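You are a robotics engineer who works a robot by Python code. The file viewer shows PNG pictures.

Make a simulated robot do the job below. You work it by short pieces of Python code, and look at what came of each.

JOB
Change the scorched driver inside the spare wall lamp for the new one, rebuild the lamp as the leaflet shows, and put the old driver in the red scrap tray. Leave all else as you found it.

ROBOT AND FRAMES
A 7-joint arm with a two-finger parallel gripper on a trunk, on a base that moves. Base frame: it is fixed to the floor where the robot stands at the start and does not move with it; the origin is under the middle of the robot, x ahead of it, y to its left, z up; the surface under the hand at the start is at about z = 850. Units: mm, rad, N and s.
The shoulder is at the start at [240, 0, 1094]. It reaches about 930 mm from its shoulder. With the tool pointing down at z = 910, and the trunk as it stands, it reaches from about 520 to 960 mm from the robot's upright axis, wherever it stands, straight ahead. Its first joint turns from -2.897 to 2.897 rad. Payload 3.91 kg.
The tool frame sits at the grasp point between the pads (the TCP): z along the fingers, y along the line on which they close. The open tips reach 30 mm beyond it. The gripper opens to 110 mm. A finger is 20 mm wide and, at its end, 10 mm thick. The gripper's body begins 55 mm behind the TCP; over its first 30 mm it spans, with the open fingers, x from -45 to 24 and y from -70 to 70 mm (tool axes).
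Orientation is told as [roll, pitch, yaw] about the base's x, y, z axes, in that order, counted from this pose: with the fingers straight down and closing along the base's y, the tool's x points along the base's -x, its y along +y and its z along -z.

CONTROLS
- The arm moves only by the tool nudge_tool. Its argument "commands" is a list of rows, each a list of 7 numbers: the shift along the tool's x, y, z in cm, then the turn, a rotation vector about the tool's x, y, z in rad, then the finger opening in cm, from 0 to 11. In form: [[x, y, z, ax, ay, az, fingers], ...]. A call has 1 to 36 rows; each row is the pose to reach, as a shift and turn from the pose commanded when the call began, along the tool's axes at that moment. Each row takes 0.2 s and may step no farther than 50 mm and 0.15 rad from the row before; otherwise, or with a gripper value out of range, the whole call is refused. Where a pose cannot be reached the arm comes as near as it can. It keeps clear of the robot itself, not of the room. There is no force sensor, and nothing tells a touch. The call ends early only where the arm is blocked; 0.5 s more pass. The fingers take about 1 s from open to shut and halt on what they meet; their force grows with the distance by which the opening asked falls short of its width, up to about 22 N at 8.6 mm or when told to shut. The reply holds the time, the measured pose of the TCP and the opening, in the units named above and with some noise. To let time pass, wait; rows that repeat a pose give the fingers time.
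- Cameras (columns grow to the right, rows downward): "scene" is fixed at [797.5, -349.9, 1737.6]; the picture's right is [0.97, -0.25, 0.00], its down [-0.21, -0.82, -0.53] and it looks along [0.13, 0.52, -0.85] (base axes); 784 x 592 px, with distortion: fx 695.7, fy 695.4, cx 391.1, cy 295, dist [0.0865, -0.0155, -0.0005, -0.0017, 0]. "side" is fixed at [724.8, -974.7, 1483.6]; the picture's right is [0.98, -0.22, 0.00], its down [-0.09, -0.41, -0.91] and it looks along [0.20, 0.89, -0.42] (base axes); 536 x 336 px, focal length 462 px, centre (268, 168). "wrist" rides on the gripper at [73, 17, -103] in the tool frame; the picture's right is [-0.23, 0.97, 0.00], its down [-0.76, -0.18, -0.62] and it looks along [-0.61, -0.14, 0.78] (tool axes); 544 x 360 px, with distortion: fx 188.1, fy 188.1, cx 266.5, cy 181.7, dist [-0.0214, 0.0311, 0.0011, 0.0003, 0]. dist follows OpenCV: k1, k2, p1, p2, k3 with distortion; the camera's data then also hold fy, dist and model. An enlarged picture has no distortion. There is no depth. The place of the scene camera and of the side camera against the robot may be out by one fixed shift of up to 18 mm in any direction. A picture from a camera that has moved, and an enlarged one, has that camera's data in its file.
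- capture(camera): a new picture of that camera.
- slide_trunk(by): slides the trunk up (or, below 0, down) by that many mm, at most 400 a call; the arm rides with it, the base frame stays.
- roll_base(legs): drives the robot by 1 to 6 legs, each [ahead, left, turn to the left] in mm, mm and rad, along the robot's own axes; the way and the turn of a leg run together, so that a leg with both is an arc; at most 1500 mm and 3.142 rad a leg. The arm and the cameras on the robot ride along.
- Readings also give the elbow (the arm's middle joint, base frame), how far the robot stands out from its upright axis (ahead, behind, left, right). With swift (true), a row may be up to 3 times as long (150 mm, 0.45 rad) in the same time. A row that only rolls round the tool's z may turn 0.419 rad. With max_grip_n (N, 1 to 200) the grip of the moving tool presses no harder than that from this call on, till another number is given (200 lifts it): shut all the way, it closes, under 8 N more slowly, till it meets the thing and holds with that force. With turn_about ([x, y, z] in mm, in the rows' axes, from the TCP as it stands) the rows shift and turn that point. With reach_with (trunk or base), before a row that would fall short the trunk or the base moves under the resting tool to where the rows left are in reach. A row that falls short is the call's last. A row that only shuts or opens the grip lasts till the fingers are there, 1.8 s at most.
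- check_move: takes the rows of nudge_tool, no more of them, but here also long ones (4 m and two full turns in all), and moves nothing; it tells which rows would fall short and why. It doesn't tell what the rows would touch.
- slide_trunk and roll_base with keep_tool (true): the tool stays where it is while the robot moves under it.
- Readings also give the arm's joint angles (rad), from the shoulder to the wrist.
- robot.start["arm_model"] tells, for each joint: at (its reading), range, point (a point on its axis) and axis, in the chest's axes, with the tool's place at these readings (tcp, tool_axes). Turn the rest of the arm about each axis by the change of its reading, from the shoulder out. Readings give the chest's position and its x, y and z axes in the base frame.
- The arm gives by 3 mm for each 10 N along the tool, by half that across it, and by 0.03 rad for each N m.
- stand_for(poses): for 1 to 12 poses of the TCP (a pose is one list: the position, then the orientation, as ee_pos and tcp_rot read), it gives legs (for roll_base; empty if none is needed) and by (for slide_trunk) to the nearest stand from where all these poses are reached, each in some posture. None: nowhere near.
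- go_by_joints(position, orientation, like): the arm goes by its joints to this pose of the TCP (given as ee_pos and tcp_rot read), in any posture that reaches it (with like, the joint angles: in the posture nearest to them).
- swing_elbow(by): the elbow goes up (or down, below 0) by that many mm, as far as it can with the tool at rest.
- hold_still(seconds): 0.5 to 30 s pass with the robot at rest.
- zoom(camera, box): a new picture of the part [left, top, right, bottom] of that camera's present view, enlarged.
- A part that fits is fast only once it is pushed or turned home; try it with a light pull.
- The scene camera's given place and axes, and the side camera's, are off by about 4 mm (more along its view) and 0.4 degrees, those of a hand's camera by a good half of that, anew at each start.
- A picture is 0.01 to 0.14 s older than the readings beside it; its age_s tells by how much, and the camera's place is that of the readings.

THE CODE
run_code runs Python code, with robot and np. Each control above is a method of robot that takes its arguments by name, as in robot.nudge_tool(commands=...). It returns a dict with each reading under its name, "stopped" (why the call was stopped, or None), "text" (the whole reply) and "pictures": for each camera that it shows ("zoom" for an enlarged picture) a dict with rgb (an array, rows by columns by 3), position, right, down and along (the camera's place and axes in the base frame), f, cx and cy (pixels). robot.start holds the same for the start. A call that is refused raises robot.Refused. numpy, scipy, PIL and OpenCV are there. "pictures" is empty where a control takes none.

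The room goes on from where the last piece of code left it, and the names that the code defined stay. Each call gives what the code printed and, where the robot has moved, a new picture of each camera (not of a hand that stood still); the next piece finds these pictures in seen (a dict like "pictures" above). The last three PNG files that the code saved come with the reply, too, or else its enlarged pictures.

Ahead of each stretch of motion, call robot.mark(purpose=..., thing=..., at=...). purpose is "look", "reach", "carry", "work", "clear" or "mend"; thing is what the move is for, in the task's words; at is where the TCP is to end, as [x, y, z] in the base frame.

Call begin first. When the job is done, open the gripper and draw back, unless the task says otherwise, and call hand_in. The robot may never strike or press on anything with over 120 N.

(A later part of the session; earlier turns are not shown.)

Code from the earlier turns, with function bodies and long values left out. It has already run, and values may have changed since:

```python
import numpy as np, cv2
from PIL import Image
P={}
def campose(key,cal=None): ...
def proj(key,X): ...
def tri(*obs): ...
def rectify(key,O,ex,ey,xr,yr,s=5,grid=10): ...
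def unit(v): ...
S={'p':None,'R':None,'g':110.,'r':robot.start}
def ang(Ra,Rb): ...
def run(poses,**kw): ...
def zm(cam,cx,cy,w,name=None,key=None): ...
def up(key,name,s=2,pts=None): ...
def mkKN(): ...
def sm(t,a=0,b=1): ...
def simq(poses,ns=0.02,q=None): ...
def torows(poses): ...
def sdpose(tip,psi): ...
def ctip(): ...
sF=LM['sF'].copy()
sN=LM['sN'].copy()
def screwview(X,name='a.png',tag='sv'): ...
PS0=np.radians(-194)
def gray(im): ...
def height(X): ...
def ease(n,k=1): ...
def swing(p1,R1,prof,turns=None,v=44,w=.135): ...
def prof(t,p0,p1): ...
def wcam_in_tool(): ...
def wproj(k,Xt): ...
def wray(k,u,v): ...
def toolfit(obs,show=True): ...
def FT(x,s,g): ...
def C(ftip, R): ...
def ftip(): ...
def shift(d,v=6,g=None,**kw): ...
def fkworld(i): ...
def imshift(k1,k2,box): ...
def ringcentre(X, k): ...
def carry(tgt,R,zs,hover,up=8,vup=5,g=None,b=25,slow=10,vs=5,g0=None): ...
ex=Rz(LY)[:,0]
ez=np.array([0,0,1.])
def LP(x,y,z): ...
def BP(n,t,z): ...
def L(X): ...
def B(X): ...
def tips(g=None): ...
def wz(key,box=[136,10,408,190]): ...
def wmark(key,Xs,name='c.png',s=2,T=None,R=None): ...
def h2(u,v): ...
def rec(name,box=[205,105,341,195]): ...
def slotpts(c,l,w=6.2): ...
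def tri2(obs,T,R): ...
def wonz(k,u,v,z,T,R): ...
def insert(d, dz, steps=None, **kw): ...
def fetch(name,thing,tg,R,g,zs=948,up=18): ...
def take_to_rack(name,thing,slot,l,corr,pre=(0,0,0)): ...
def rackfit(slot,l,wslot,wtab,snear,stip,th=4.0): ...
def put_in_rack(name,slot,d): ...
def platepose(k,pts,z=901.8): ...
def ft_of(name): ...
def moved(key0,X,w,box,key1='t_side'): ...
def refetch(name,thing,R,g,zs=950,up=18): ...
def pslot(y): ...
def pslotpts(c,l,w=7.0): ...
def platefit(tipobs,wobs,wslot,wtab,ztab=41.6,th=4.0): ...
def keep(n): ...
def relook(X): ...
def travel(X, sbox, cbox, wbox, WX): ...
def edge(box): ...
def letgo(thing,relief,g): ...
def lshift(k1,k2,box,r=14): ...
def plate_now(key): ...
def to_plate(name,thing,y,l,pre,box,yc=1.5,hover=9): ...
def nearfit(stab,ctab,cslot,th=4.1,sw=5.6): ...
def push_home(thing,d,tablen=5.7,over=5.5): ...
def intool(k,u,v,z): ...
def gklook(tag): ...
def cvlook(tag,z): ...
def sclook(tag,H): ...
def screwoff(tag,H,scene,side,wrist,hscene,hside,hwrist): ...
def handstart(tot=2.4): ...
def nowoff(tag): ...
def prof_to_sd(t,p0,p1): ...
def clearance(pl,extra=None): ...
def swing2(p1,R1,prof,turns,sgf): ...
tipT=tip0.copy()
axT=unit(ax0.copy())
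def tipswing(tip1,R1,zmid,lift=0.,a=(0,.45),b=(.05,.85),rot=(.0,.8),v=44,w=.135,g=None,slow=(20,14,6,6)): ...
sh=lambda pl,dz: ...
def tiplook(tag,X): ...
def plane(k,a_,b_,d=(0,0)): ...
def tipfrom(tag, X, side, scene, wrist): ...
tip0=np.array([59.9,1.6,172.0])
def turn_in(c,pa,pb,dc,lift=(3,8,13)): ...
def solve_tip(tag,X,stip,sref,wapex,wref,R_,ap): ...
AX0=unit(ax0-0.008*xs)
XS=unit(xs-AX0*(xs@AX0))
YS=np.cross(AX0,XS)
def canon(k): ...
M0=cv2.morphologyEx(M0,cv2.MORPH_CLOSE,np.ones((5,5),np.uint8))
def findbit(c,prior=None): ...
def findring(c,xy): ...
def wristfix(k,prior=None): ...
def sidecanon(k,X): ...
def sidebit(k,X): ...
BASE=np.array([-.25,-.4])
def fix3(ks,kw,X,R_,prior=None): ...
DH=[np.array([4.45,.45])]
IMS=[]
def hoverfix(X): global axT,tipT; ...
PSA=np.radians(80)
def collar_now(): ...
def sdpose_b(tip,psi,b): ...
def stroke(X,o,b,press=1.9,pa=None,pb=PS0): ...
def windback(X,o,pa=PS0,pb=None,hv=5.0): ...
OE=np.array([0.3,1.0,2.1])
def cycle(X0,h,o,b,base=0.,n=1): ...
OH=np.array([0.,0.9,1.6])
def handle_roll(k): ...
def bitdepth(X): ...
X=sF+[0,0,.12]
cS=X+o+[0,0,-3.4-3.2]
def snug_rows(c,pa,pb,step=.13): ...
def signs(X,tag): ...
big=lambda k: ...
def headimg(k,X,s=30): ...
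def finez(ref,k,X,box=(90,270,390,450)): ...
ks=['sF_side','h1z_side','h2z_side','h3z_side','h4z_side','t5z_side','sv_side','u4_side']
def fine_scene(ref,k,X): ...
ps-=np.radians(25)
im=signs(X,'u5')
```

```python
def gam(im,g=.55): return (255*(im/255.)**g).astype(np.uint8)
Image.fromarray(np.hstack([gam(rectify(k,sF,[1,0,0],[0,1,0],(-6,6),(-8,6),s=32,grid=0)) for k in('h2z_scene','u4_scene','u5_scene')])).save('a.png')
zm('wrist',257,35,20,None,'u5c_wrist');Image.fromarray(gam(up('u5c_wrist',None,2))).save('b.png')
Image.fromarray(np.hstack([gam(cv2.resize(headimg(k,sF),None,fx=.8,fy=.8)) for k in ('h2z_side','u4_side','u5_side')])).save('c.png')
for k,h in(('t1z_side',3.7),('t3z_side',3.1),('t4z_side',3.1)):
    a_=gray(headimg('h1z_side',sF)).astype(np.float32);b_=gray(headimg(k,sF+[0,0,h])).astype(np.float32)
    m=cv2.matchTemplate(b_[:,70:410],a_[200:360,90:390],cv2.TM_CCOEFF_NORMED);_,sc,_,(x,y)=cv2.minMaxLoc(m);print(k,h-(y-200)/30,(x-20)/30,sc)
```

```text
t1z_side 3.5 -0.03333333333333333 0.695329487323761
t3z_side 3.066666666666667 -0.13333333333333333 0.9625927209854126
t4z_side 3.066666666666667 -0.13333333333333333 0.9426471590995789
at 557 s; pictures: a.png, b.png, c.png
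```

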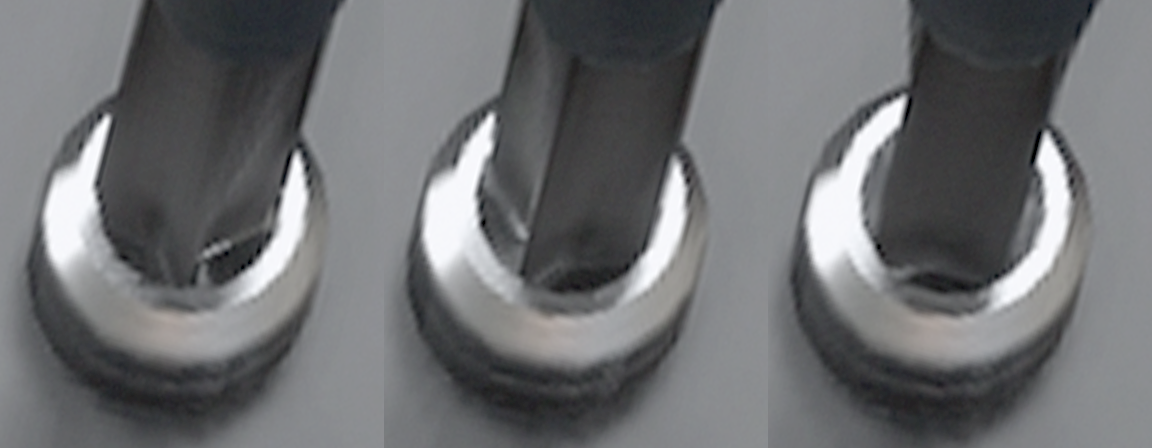

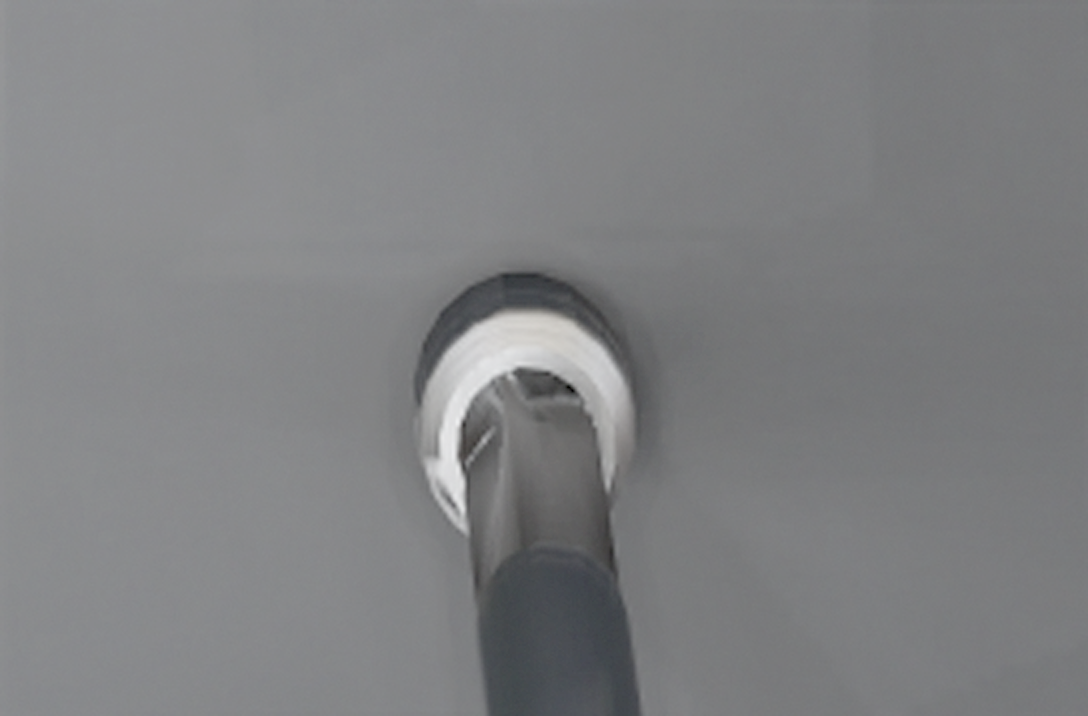

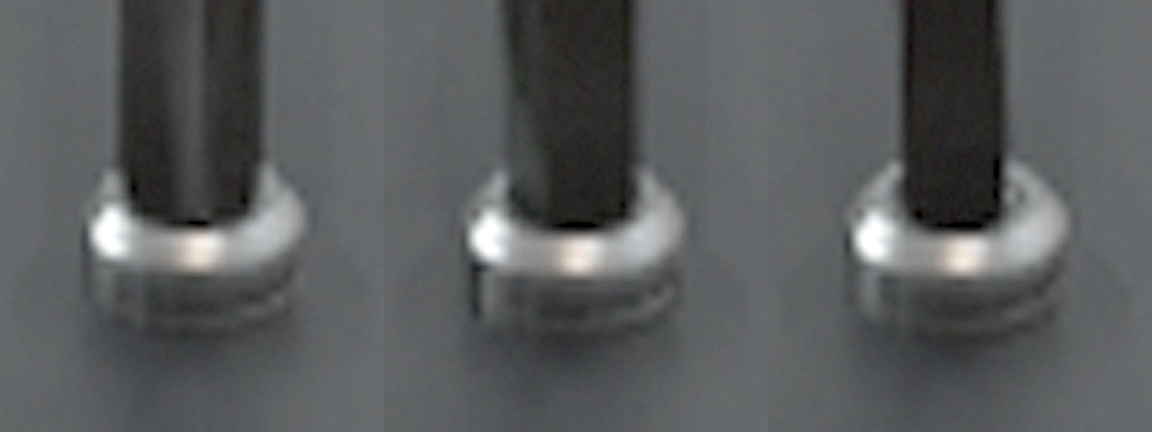

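```python
def blobs(k,X):
    im=headimg(k,X).astype(np.float32);g=im.mean(2);o_=im[...,0]-im[...,2];out=[]
    for a,(x0,x1,y0,y1) in((g,(105,160,240,350)),(o_,(205,285,285,360))):
        w=a[y0:y1,x0:x1];w=np.clip(w-(w.max()*.55),0,None);yy,xx=np.mgrid[y0:y1,x0:x1];out+=[(xx*w).sum()/w.sum()/30-8,8-(yy*w).sum()/w.sum()/30]
    return np.round(out,2)
for k,h in(('sF_side',0),('h1z_side',0),('h2z_side',0),('h3z_side',0),('h4z_side',.6),('t1z_side',3.7),('t2z_side',3.7),('t3z_side',3.1),('t4z_side',3.1),('t5z_side',0),('sv_side',0),('u4_side',0),('u5_side',0)):
    b_=blobs(k,sF+[0,0,h]);print(k,b_[[0,2]],(b_[[1,3]]+h).round(2))
# the cover's own far corners, then and now
for k in('h1z_side','h2z_side','k3z_side','t1z_side','t5z_side','u4_side','u5_side'):
    im=gray(rectify(k,LP(0,71.3,931.3),ex,ez,(-30,-10),(-4,4),s=30,grid=0)).astype(float).mean(1);th=(im[:30].mean()+im[-30:].mean())/2
    i=np.where(im>th)[0].max();print(k,'far edge z',round(4-(i+(im[i]-th)/(im[i]-im[i+1]))/30,2))
```

```text
sF_side [-3.49  0.05] [-1.87 -2.56]
h1z_side [-3.44  0.  ] [-1.73 -2.5 ]
h2z_side [-3.38  0.16] [-1.7  -2.48]
h3z_side [-3.38  0.19] [-1.49 -2.31]
h4z_side [-3.4   0.17] [-1.06 -1.91]
t1z_side [-3.54 -0.04] [1.86 1.08]
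t2z_side [-3.55 -0.03] [1.84 1.09]
t3z_side [-3.57 -0.05] [1.35 0.54]
t4z_side [-3.57 -0.07] [1.36 0.55]
t5z_side [-3.57 -0.02] [-1.73 -2.49]
sv_side [-3.54  0.01] [-1.68 -2.57]
u4_side [-3.59 -0.05] [-1.88 -2.71]
u5_side [-3.57 -0.06] [-1.89 -2.72]
h1z_side far edge z 0.28
h2z_side far edge z 0.38
k3z_side far edge z 0.29
t1z_side far edge z 0.28
t5z_side far edge z 0.27
u4_side far edge z 0.25
u5_side far edge z 0.24
at 557 s; pictures: none, as the robot has not moved
```

```python
XN=sN+[0,0,3.65+.25]
im=screwview(XN,None,'nv');c_=rectify('nv_wrist',XN-[0,0,3.2],[1,0,0],[0,1,0],(-8,8),(-9,9),s=20,grid=2)
Image.fromarray(np.hstack([im,c_])).save('a.png')
for k,h in(('sN_side',0),('nv_side',3.65)):
    b_=blobs(k,sN+[0,0,h+.25]);print(k,b_[[0,2]],(b_[[1,3]]+h).round(2))
print(tri(('nv_scene',*proj('nv_scene',XN+[.05,-.4,0])),('nv_side',*proj('nv_side',XN+[0,0,0]))),XN)
```

```text
sN_side [-3.23 -0.23] [-1.65 -2.67]
nv_side [-3.33 -0.49] [1.99 1.02]
(array([911.96,  41.68, 939.33]), [0.05, 0.05]) [912.01  42.21 939.05]
at 557 s; pictures: a.png
```

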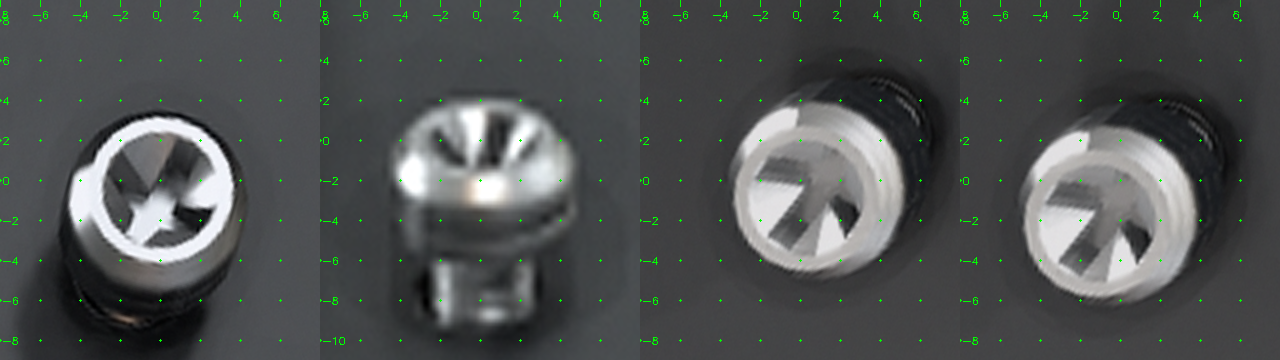

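```python
sN2=np.array([911.97,41.75,935.65]);hN=3.65;X=sN2+[0,0,hN];psiN=np.radians(52)
robot.mark(purpose='carry',thing='screwdriver to the near screw',at=sdpose(X+OH+[0,0,5.5],psiN)[0].tolist())
p0,R0_=S['p'].copy(),S['R'].copy();pl=[(p0+[0,0,z],R0_,0.) for z in(3.5,8.5)]
t0=ctip()+[0,0,14];t1=X+np.array([-.5,1.3,2.2])+[0,0,5.5]
for t in ease(16,2):
    s_=sm(t,0,.85);pl.append((*sdpose(t0+(t1-t0)*np.array([s_,s_,t])+[0,0,5*np.sin(np.pi*t)],ps+(psiN-ps)*t),0.))
run(pl,swift=True)
DH.append(DH[-1]+[1.5,0]);d,o,sc=hoverfix(X);Image.fromarray(IMS[-1]).save('a.png')
im=screwview(sF+[0,0,-.2],None,'ft');Image.fromarray(im).save('b.png');print(blobs('ft_side',sF))
```

```text
t 560.6 p [ 906.9   38.5 1126.6] rot [-0.008, -0.421, 0.912] g 32.8 q [-0.01  2.    1.52  1.73 -1.69 -1.83 -2.29] err [-1.   -1.64 -2.31] [0.58 0.83 2.94] chestz 1154.2 
tip-screw [-1.68 -2.5   4.19] in hand [14.4 -0.2] collar 8.7 off [-1.06  1.75  3.39] (0.81, (1.02, 137), array([ 0.27, -0.01,  0.09]))
[-3.56 -1.88 -0.07 -2.7 ]
at 561 s; pictures: scene, wrist, side, a.png, b.png
```

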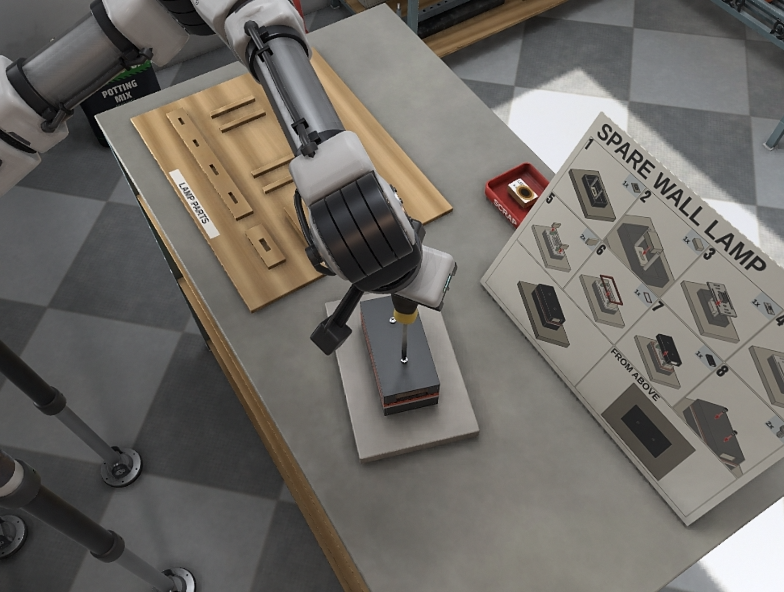

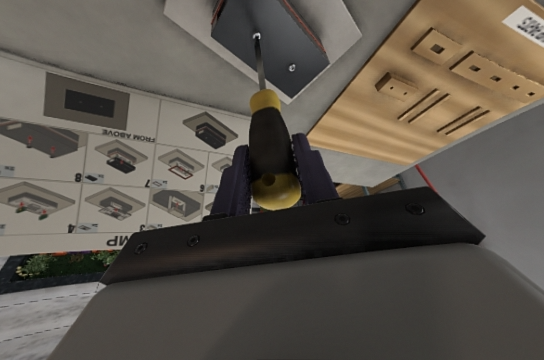

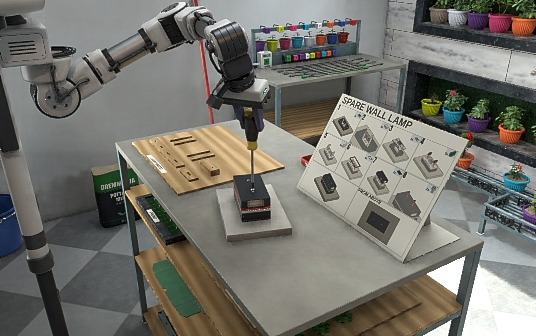

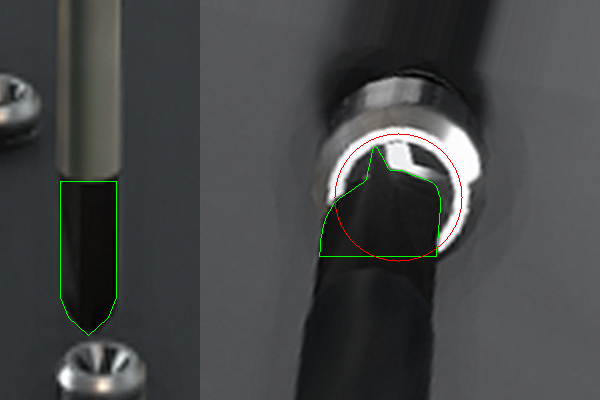

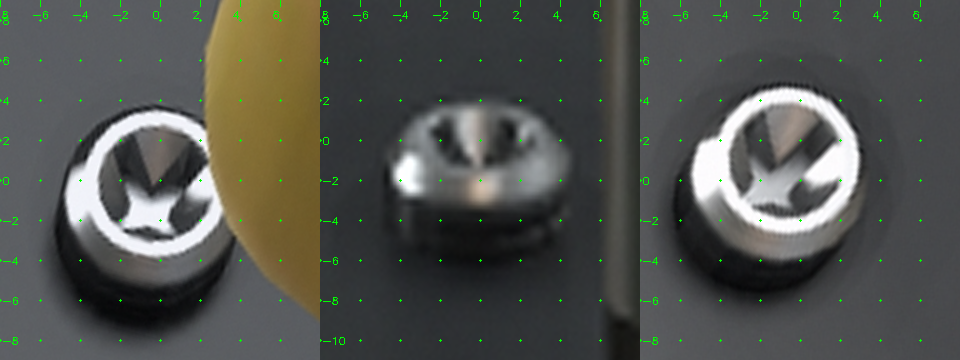

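```python
XO=[14.]
def canon(k):
    c=[wproj(k,tip0-2.9*AX0+(a+XO[0])*XS+b*YS) for a,b in((24,-10),(24,10),(-16,10),(-16,-10))]
    H=cv2.getPerspectiveTransform(np.float32([[0,0],[400,0],[400,800],[0,800]]),np.float32(c))
    return cv2.warpPerspective(P[k]['rgb'],H,(400,800),flags=cv2.INTER_CUBIC|cv2.WARP_INVERSE_MAP,borderMode=cv2.BORDER_REPLICATE)
def wristfix(k,prior=None):
    XO[0]=float(round(prior));c=canon(k);d,sc,xy=findbit(c,prior-XO[0]);(u,v),s2=findring(c,xy)
    im=c.copy();cs_,_=cv2.findContours(M0,cv2.RETR_EXTERNAL,cv2.CHAIN_APPROX_NONE);cv2.drawContours(im,cs_,-1,(0,255,0),1,offset=xy);cv2.circle(im,(u,v),64,(255,0,0),1)
    Q=tip0-2.9*AX0+(XO[0]+24-v/20)*XS+(u/20-10)*YS
    y0=int(np.clip(xy[1]-200,0,400))
    return d+[XO[0],0],Q,(round(sc,2),round(s2)),im[y0:y0+400]
def hoverfix(X):
    global tipT,axT
    zm('side',*proj('side0',X+[0,0,12]),26,None,'hf_side');zm('wrist',257,45-DH[-1][0]*1.0,60,None,'hf_wrist')
    d,dh,sc,im=fix3('hf_side','hf_wrist',X,S['R'],DH[-1][0]+1);IMS.append(im)
    dc=collar_now()
    DH.append(dh);tipT=tip0+XS*(dh[0]+BASE[0])+YS*(dh[1]+BASE[1]);axT=unit(AX0+XS*(dh[0]-dc)/101+YS*dh[1]/190)
    o=ctip()-X-d
    print('tip-screw',d,'in hand',dh,'collar %.1f'%dc,'off',o,sc)
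    return d,o,sc
d,o,sc=hoverfix(X);Image.fromarray(IMS[-1]).save('a.png')
def strokeplan(X,o,b,press=1.9,pa=None,pb=PS0):
    pa=PSA if pa is None else pa
    c=X+o+[0,0,-3.4-press];h=ctip()[2]-c[2]
    pl=[(*sdpose(c+[0,0,z],pa),0.) for z in(max(h-1.2,7),5.4,2.5)]
    n=int(np.ceil(abs(pb-pa)/0.14948))+1;fr=abs(pb-pa)/np.radians(274);dc=(OE-o)*min(1,fr)*[1,1,.5]+[0,0,-.8*abs(pb-pa)/2/np.pi]
    pl+=[(*sdpose_b(c+dc*t,pa+(pb-pa)*t,b*sm(t*fr,.03,.45)),0.) for t in ease(n,1)]
    steps=[ang(pl[i][1],pl[i+1][1]) for i in range(len(pl)-1)];assert max(steps)<.15 and len(pl)<=36,(max(steps),len(pl))
    return pl
def stroke(*a,**k): run(strokeplan(*a,**k))
OE=np.array([0.3,1.0,2.8])
pl=strokeplan(X,o,4.,pa=psiN);print(robot.check_move(commands=torows(pl))['text']);print(simq(pl)[-4:].round(2))
zm('side',*proj('side0',X+[0,0,185]),60,None,'grip_side');up('grip_side','b.png',2)
print(np.degrees(np.arctan2(axT[0],axT[2])),axT,tipT)
```

```text
tip-screw [-1.68 -2.5   4.19] in hand [14.4  -0.25] collar 8.7 off [-1.02  1.72  3.4 ] (0.81, (1.14, 137), array([ 0.27, -0.01,  0.09]))
every row is in reach
[[ 0.    1.68  1.3   1.34 -2.04 -2.    1.81  0.01]
 [ 0.02  1.73  1.37  1.32 -2.07 -2.01  1.97  1.21]
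 [ 0.04  1.78  1.44  1.3  -2.09 -2.01  2.14  1.75]
 [ 0.05  1.81  1.47  1.29 -2.1  -2.01  2.22  0.14]]
25.12274146547041 [0.42 0.01 0.91] [ 73.03   0.95 166.74]
at 561 s; pictures: scene, wrist, side, a.png, b.png
```

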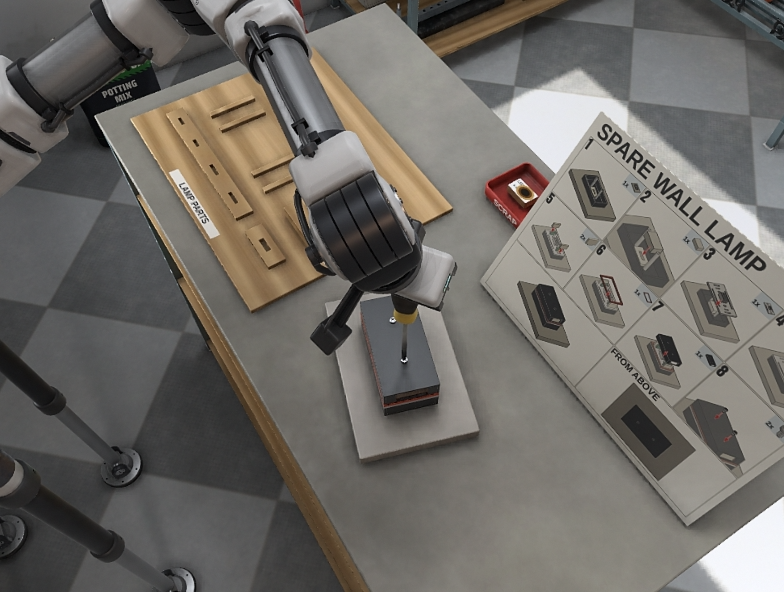

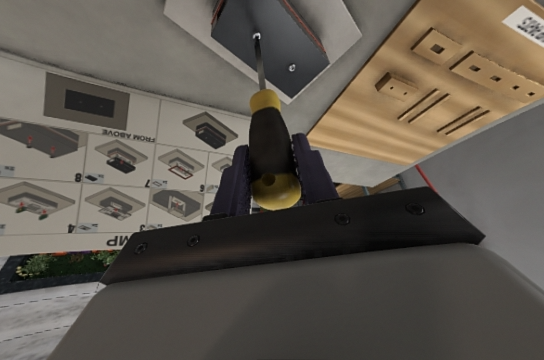

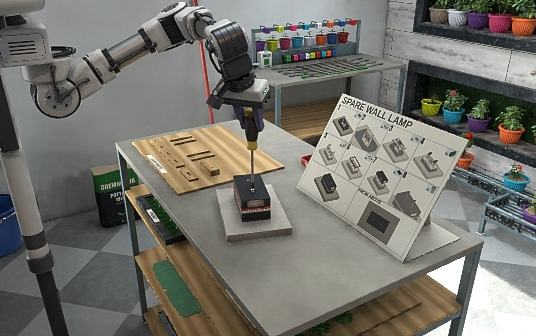

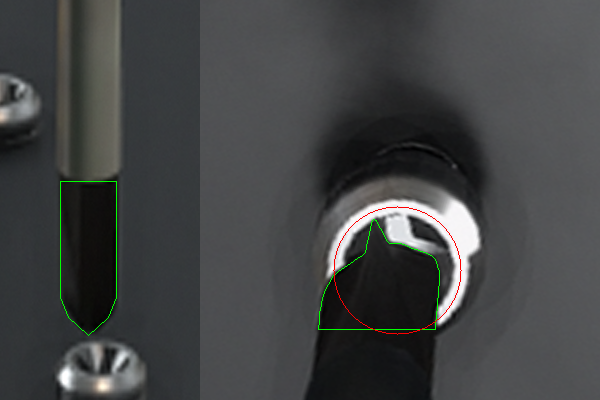

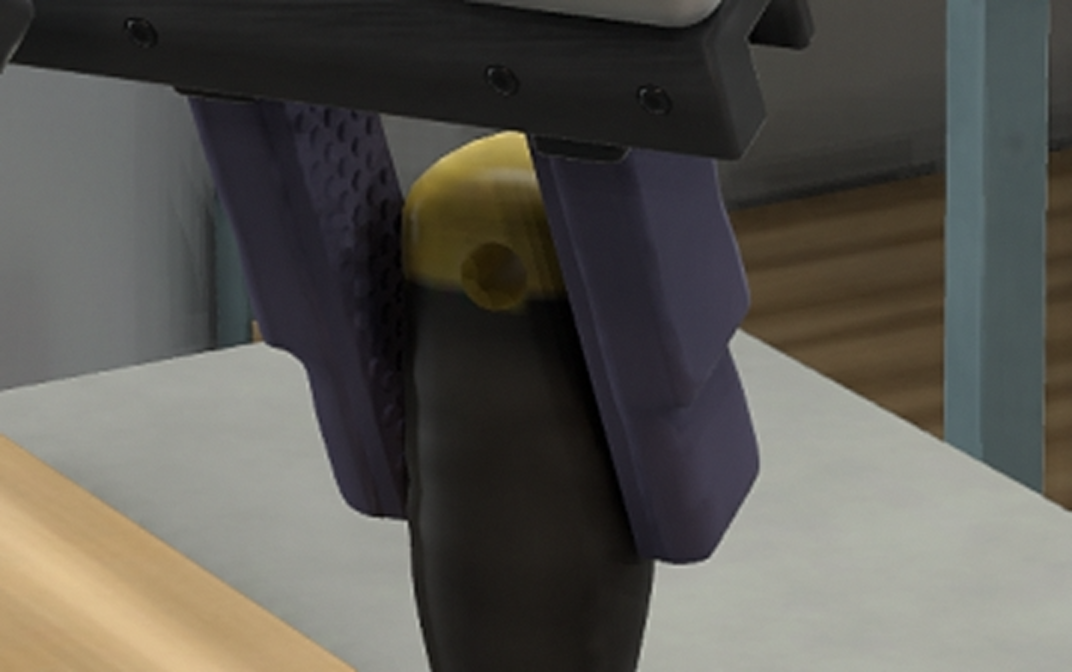

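```python
robot.mark(purpose='work',thing='near screw: tighten it with the screwdriver',at=sdpose(X+o-[0,0,5.3],psiN)[0].tolist())
pl=strokeplan(X,o,4.,pa=psiN);pl=[(*sdpose(X+o+[0,0,3.8]+(d-[0,0,d[2]])*.3,psiN),0.)]+pl
run(pl);print('bit',bitdepth(sN2+[0,0,3.1])[0],'height',height(sN)[:3])
hN=3.1;X=sN2+[0,0,hN];OH=np.array([0.,1.2,2.9])
windback(X,OH)
print(height(sN)[:3]);d,o,sc=hoverfix(X);Image.fromarray(IMS[-1]).save('a.png')
zm('side',*proj('side0',sN),22,None,'nz_side');print(blobs('nz_side',sN+[0,0,hN+.25]))
```

```text
t 568.0 p [ 915.2   40.  1118.7] rot [-0.012, -0.435, 2.894] g 32.8 q [ 0.06  1.85  1.54  1.28 -2.16 -1.98  2.26] err [-1.56 -0.64  0.24] [ 4.28 15.98 -5.86] chestz 1155.5 
bit -3.5 height (3.2, 0.1, 0.95)
t 572.7 p [ 907.8   37.1 1125.4] rot [-0.008, -0.441, 1.433] g 32.8 q [ 0.1   2.    1.59  1.55 -1.81 -1.96 -2.72] err [-2.53 -1.37 -3.22] [3.   3.04 0.82] chestz 1154.4 
(3.4, 0.1, 0.99)
tip-screw [-0.52 -0.59  3.44] in hand [15.7 -0.3] collar 9.8 off [0.38 0.5  4.38] (0.86, (0.97, 110), array([ 0.29, -0.05,  0.01]))
[-3.33 -1.64 -0.42 -2.65]
at 573 s; pictures: scene, wrist, side, a.png
```

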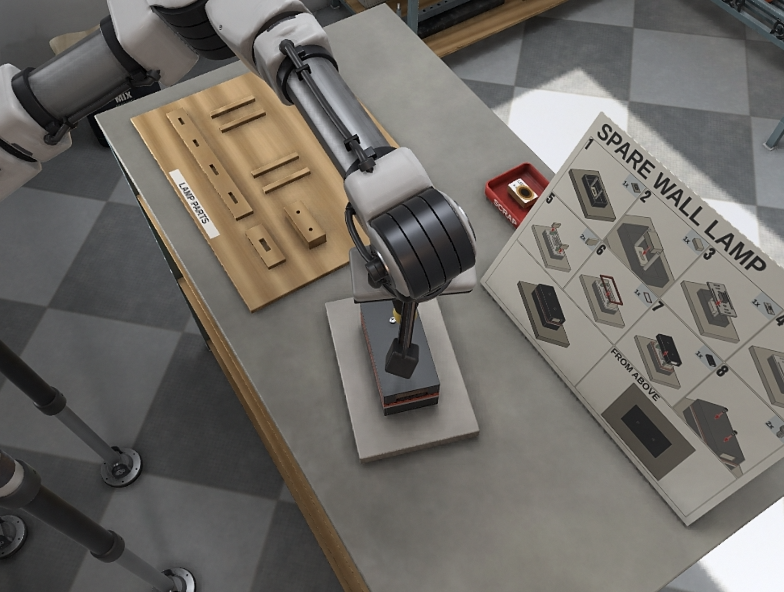

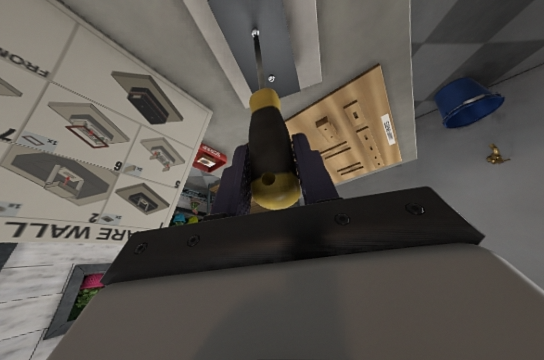

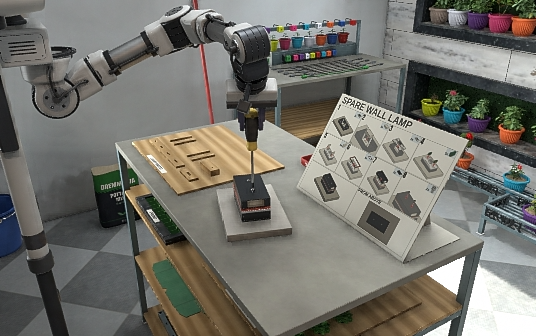

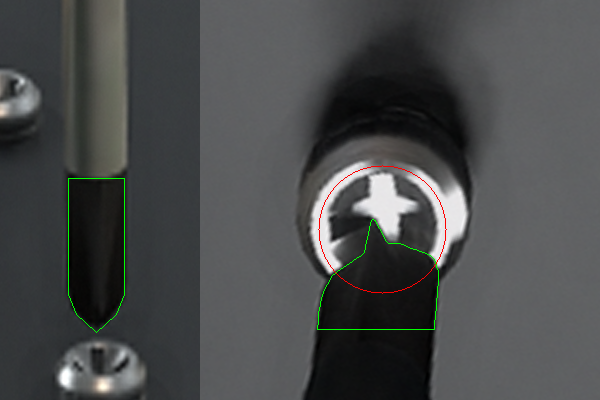

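```python
def cycleN(h,o,b,n=1):
    global OE,OH
    ims=[]
    for i in range(n):
        X=sN2+[0,0,h];dh0=DH[-1][0];OE=np.array([.3,1.,o[2]-.6]);OH=np.array([.2,.8+.6,.5*OH[2]+.5*o[2]])
        pl=strokeplan(X,o,b);t=robot.check_move(commands=torows(pl))['text']
        if 'every row' not in t: print(t);break
        run(pl);h2_=h-0.6
        windback(sN2+[0,0,h2_],OH)
        hm,dx,s_,im=height(sN);hm-=.28;h=h2_ if abs(hm-h2_)<.25 else hm
        d,o,sc=hoverfix(sN2+[0,0,h]);ims.append(IMS[-1]);cr=DH[-1][0]-dh0
        print('height %.2f (dx %.1f sc %.2f) creep %.1f b %.1f'%(hm,dx,s_,cr,b))
        if not(abs(hm-h2_)<.25 and s_>.8 and sc[0]>.6 and sc[1][0]>.5 and sc[1][1]>60 and np.hypot(d[0],d[1])<3 and np.abs(sc[2]).max()<.8): print('CHECK');break
    if ims: Image.fromarray(np.vstack([np.hstack(ims[i:i+2]+[ims[0]*0]*(2-len(ims[i:i+2]))) for i in range(0,len(ims),2)])).save('a.png')
    return h,o
hN,o=cycleN(hN,o,4.2,n=4)
```

```text
t 580.5 p [ 913.5   39.9 1119.2] rot [-0.015, -0.43, 2.897] g 32.8 q [ 0.05  1.87  1.56  1.29 -2.18 -1.96  2.26] err [-2.37 -0.92  0.36] [ 5.91 10.21 -4.15] chestz 1155.7 
t 585.1 p [ 910.    37.8 1127. ] rot [-0.01, -0.443, 1.43] g 32.8 q [ 0.1   2.03  1.63  1.55 -1.84 -1.93 -2.71] err [-0.68 -1.94 -1.83] [ 3.51  0.88 -3.1 ] chestz 1154.0 
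tip-screw [0.75 0.04 4.  ] in hand [16.2  -0.55] collar 10.7 off [-0.38  0.83  4.61] (0.83, (0.87, 109), array([ 0.23, -0.04,  0.01]))
height 2.52 (dx 0.1 sc 0.99) creep 0.5 b 4.2
t 592.8 p [ 913.5   39.3 1117.4] rot [-0.014, -0.428, 2.9] g 32.7 q [ 0.06  1.86  1.54  1.29 -2.17 -1.97  2.25] err [-1.27 -1.79 -1.1 ] [ 6.66 11.56 -1.  ] chestz 1151.8 
t 597.5 p [ 908.2   39.6 1126.2] rot [-0.01, -0.436, 1.436] g 32.7 q [ 0.09  2.01  1.61  1.56 -1.83 -1.95 -2.72] err [-2.63 -1.27 -2.56] [-0.16  0.05  2.62] chestz 1155.2 
tip-screw [-0.52 -0.24  4.77] in hand [17.25 -0.7 ] collar 11.7 off [0.72 0.58 4.3 ] (0.84, (0.96, 124), array([ 0.23, -0.04,  0.01]))
height 1.92 (dx 0.1 sc 0.99) creep 1.1 b 4.2
t 604.9 p [ 912.5   40.2 1118.9] rot [-0.017, -0.425, 2.906] g 32.7 q [ 0.05  1.87  1.56  1.31 -2.18 -1.95  2.25] err [-1.42 -1.09  1.27] [9.11 6.88 3.6 ] chestz 1157.7 
t 609.6 p [ 909.5   40.  1125.7] rot [-0.008, -0.439, 1.437] g 32.5 q [ 0.09  2.03  1.63  1.55 -1.85 -1.93 -2.71] err [-1.45 -1.73 -2.6 ] [1.98 0.8  4.29] chestz 1154.3 
tip-screw [0.39 1.11 4.09] in hand [17.65 -0.9 ] collar 12.5 off [-0.05 -0.14  5.1 ] (0.85, (0.92, 113), array([ 0.14, -0.02,  0.01]))
height 1.32 (dx 0.1 sc 0.98) creep 0.4 b 4.2
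t 617.4 p [ 910.9   39.8 1117.2] rot [-0.011, -0.42, 2.895] g 32.5 q [ 0.04  1.86  1.54  1.32 -2.17 -1.96  2.24] err [-1.92 -1.76 -0.65] [ 4.64  6.96 -5.15] chestz 1155.9 
t 622.1 p [ 909.2   41.8 1127.3] rot [-0.004, -0.437, 1.432] g 32.5 q [ 0.08  2.    1.59  1.56 -1.82 -1.96 -2.72] err [-1.9  -1.05 -0.87] [4.34 3.05 0.75] chestz 1153.9 
tip-screw [-0.21  1.4   4.3 ] in hand [18.05 -1.15] collar 13.2 off [ 0.6  -0.43  5.34] (0.86, (0.95, 110), array([ 0.23, -0.04,  0.01]))
height 0.72 (dx 0.1 sc 0.99) creep 0.4 b 4.2
at 622 s; pictures: scene, wrist, side, a.png
```

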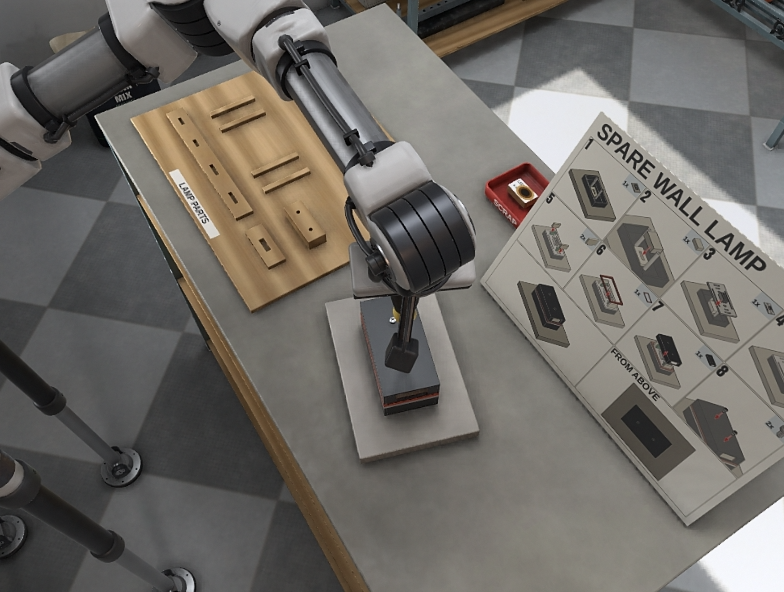

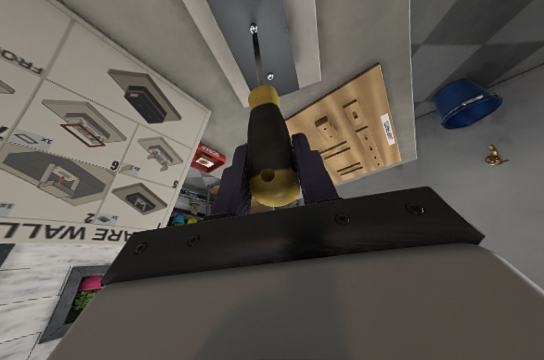

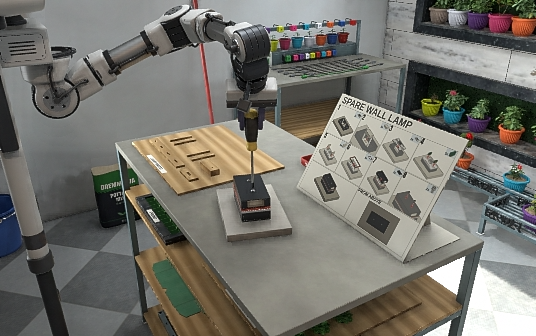

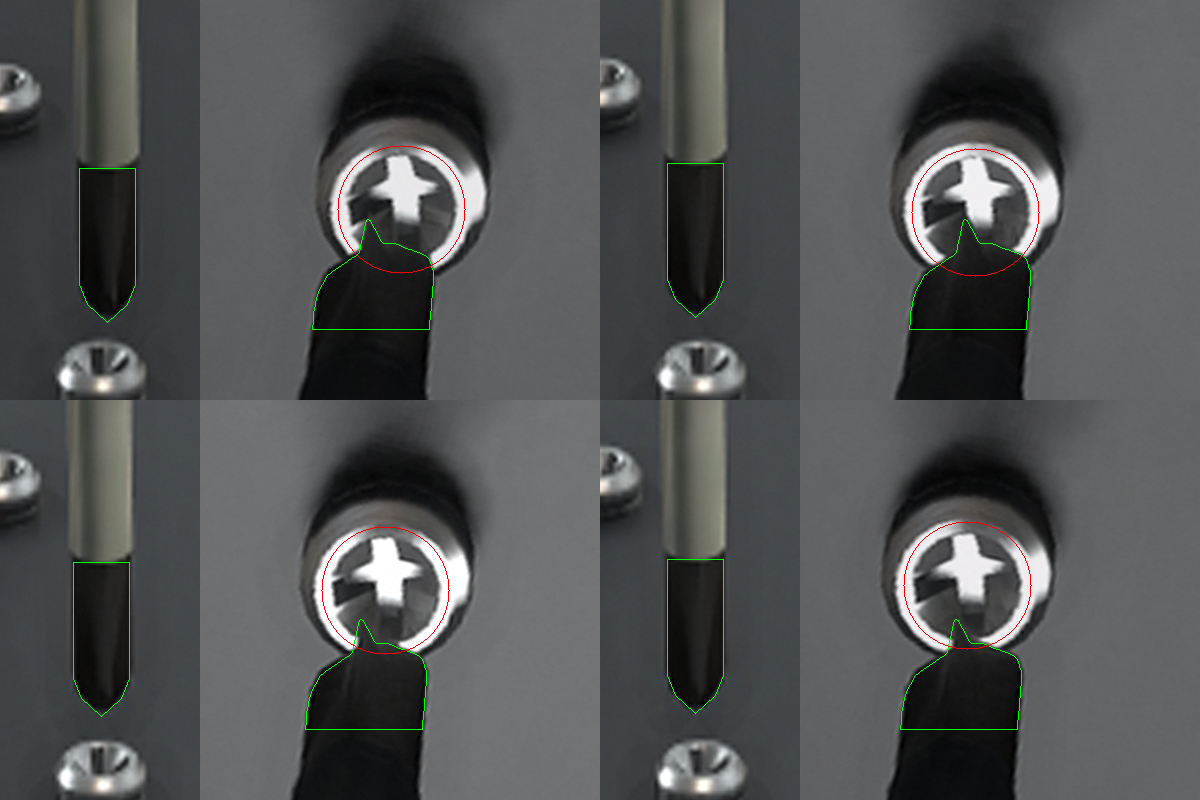

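```python
X=sN2+[0,0,hN];OE=np.array([.3,1.,o[2]-.6])
pl=strokeplan(X,o,3.8,press=2.3);t=robot.check_move(commands=torows(pl))['text'];print(t);assert 'every row' in t
run(pl)
zm('side',*proj('side0',sN),22,None,'n6_side');print('orig',blobs('sN_side',sN+[0,0,.25]),'now',blobs('n6_side',sN+[0,0,.25]))
hN=.12;X=sN2+[0,0,hN];ps=np.radians(-100)
windback(X,np.array([0.,1.,o[2]]),pb=ps)
print(height(sN)[:3]);d,o,sc=hoverfix(X);Image.fromarray(IMS[-1]).save('a.png')
Image.fromarray(screwview(X,None,'n7')).save('b.png');print(blobs('n7_side',sN+[0,0,.25]))
```

```text
every row is in reach
t 629.7 p [ 910.7   40.3 1117.4] rot [-0.017, -0.425, 2.895] g 32.4 q [ 0.04  1.88  1.57  1.32 -2.19 -1.94  2.25] err [-1.14 -1.49  0.28] [12.71 11.23 -7.87] chestz 1154.0 
orig [-3.23 -1.65 -0.23 -2.67] now [-3.36 -1.64 -0.49 -2.53]
t 632.2 p [ 912.9   41.5 1126.1] rot [-0.008, -0.432, -1.739] g 32.4 q [-0.33  1.89  1.44  1.73 -2.17 -1.3   0.65] err [ 0.01 -0.56 -2.2 ] [-1.73  1.65  4.29] chestz 1156.3 
(0.4, 0.1, 0.98)
tip-screw [-0.77 -2.74  4.88] in hand [19.15 -1.05] collar 13.8 off [1.06 4.8  5.41] (0.81, (0.43, 63), array([-0.2 ,  0.04,  0.01]))
[-3.32 -1.55 -0.51 -2.63]
at 632 s; pictures: scene, wrist, side, a.png, b.png
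```

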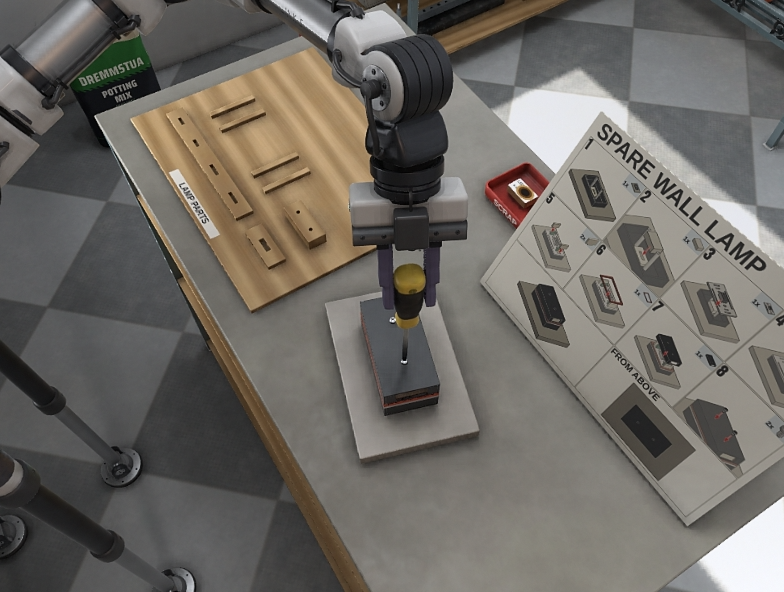

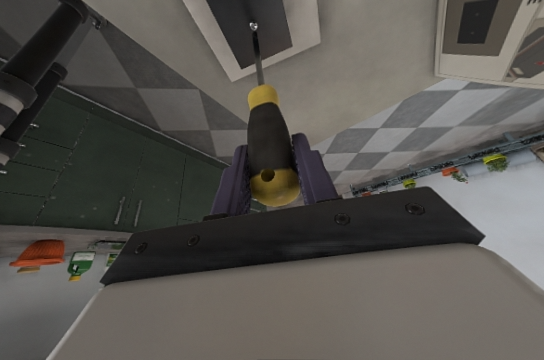

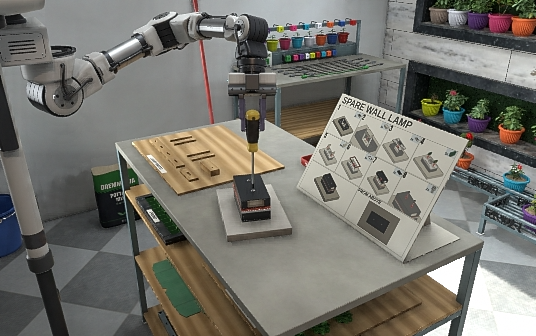

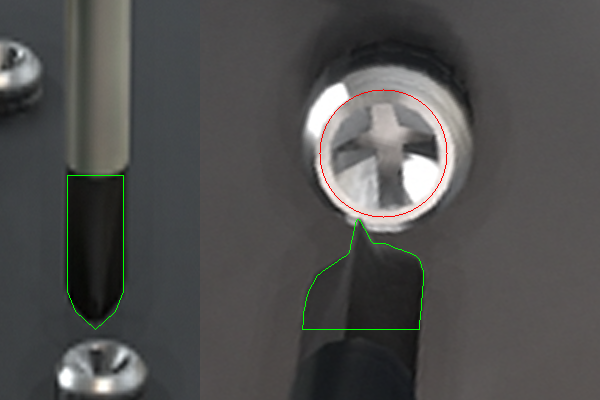

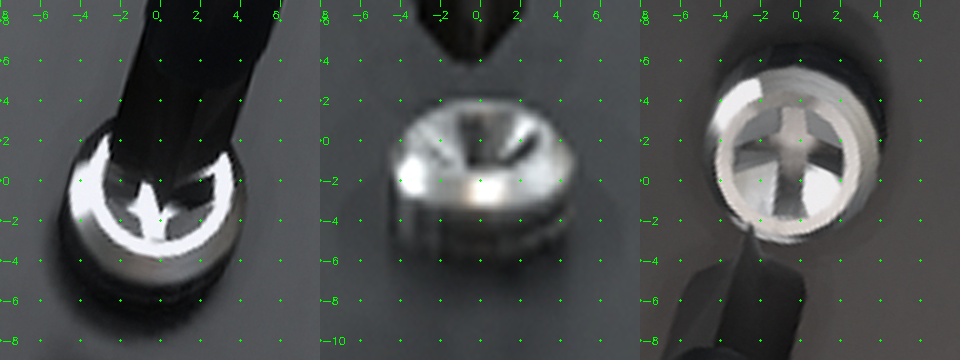

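```python
act=X+d
tipT=tipT-XS*2.2;o=ctip()-act;print(o)
ps=np.radians(-101);cS=X+o+[0,0,-3.4-2.8];h=ctip()[2]-cS[2];dl=d-[0,0,d[2]]
pl=[(*sdpose(cS+dl*.35+[0,0,h-.5],ps),0.)]+[(*sdpose(cS+[0,0,z],ps),0.) for z in(h-2,6.2,3.4,1,0)]
n=14;dc=np.array([.3,1.2,o[2]])-o
pl+=[(*sdpose_b(cS+dc*t-[0,0,.2*t],ps+(PS0-ps)*t,1.2*t),0.) for t in ease(n,1)]
t=robot.check_move(commands=torows(pl))['text'];print(t);assert 'every row' in t
run(pl)
zm('side',*proj('side0',sN),22,None,'n8_side');print('orig',blobs('sN_side',sN+[0,0,.25]),'before',blobs('n6_side',sN+[0,0,.25]),'now',blobs('n8_side',sN+[0,0,.25]))
Image.fromarray(signs(X,'n8')).save('a.png');Image.fromarray(screwview(sN2,None,'n8v')).save('b.png')
```

```text
[0.68 2.64 5.52]
every row is in reach
t 636.6 p [ 911.3   39.4 1116.5] rot [-0.014, -0.438, 2.902] g 32.4 q [ 0.05  1.86  1.55  1.3  -2.17 -1.96  2.25] err [-2.28 -2.16 -0.46] [8.2  7.17 0.31] chestz 1157.8 
orig [-3.23 -1.65 -0.23 -2.67] before [-3.36 -1.64 -0.49 -2.53] now [-3.35 -1.83 -0.51 -2.76]
n8 yaw lag mrad 0.8 0.3 bit -4.0 grip 32.4 hole shift [ -3.43 -29.12]
at 637 s; pictures: scene, wrist, side, a.png, b.png
```

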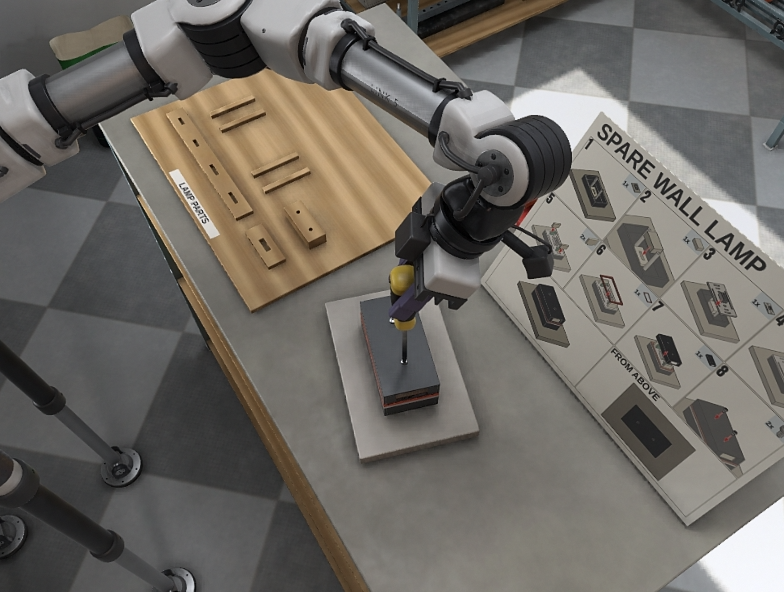

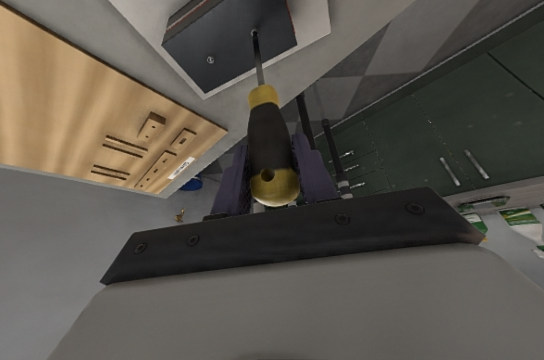

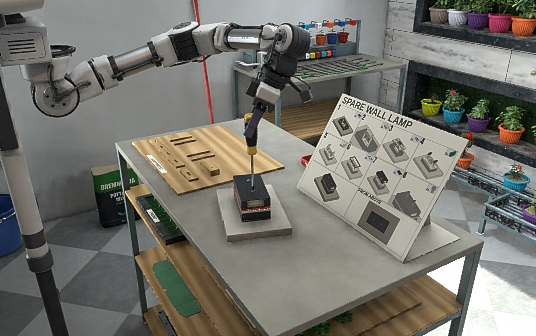

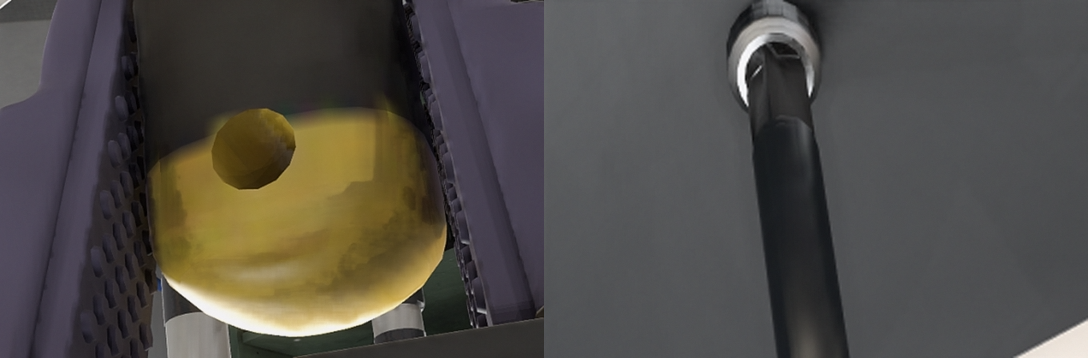

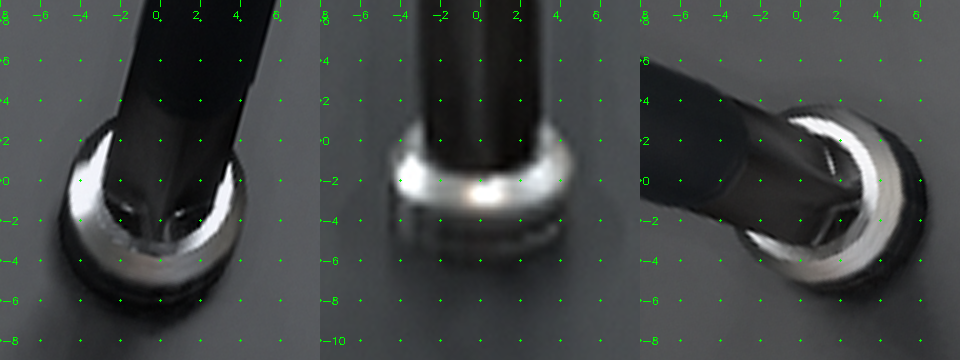

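```python
c1=cS+dc-[0,0,.2];pe=PS0-np.radians(35)
pl=[(*sdpose_b(c1,PS0+(pe-PS0)*t,1.2),0.) for t in ease(6,1)]
t=robot.check_move(commands=torows(pl))['text'];print(t);print(simq(pl).round(2),clearance(pl).round(0)[-1])
if 'every row' in t:
    run(pl);ps=pe
    zm('side',*proj('side0',sN),22,None,'n9_side');print('orig',blobs('sN_side',sN+[0,0,.25]),'before',blobs('n8_side',sN+[0,0,.25]),'now',blobs('n9_side',sN+[0,0,.25]))
    Image.fromarray(signs(X,'n9')).save('a.png');Image.fromarray(screwview(sN2,None,'n9v')).save('b.png')
```

```text
every row is in reach
[[ 0.05  1.87  1.56  1.31 -2.16 -1.96  2.31  0.  ]
 [ 0.07  1.88  1.58  1.3  -2.14 -1.98  2.43  0.  ]
 [ 0.09  1.89  1.59  1.31 -2.12 -2.    2.54  0.  ]
 [ 0.1   1.91  1.61  1.32 -2.1  -2.01  2.66  0.  ]
 [ 0.11  1.92  1.63  1.33 -2.07 -2.01  2.77  0.  ]
 [ 0.12  1.93  1.64  1.34 -2.06 -2.    2.83  0.  ]] [ 913.   41. 1117. 1085.  145.  973. -286.]
t 638.2 p [ 911.2   40.5 1117. ] rot [-0.007, -0.438, 2.291] g 32.4 q [ 0.12  1.93  1.63  1.33 -2.06 -2.02  2.82] err [-1.35 -0.56  0.04] [6.64 5.95 3.12] chestz 1155.1 
orig [-3.23 -1.65 -0.23 -2.67] before [-3.35 -1.83 -0.51 -2.76] now [-3.33 -1.84 -0.51 -2.75]
n9 yaw lag mrad 3.1 3.1 bit -3.8 grip 32.4 hole shift [ -2.37 -29.77]
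at 638 s; pictures: scene, wrist, side, a.png, b.png
```

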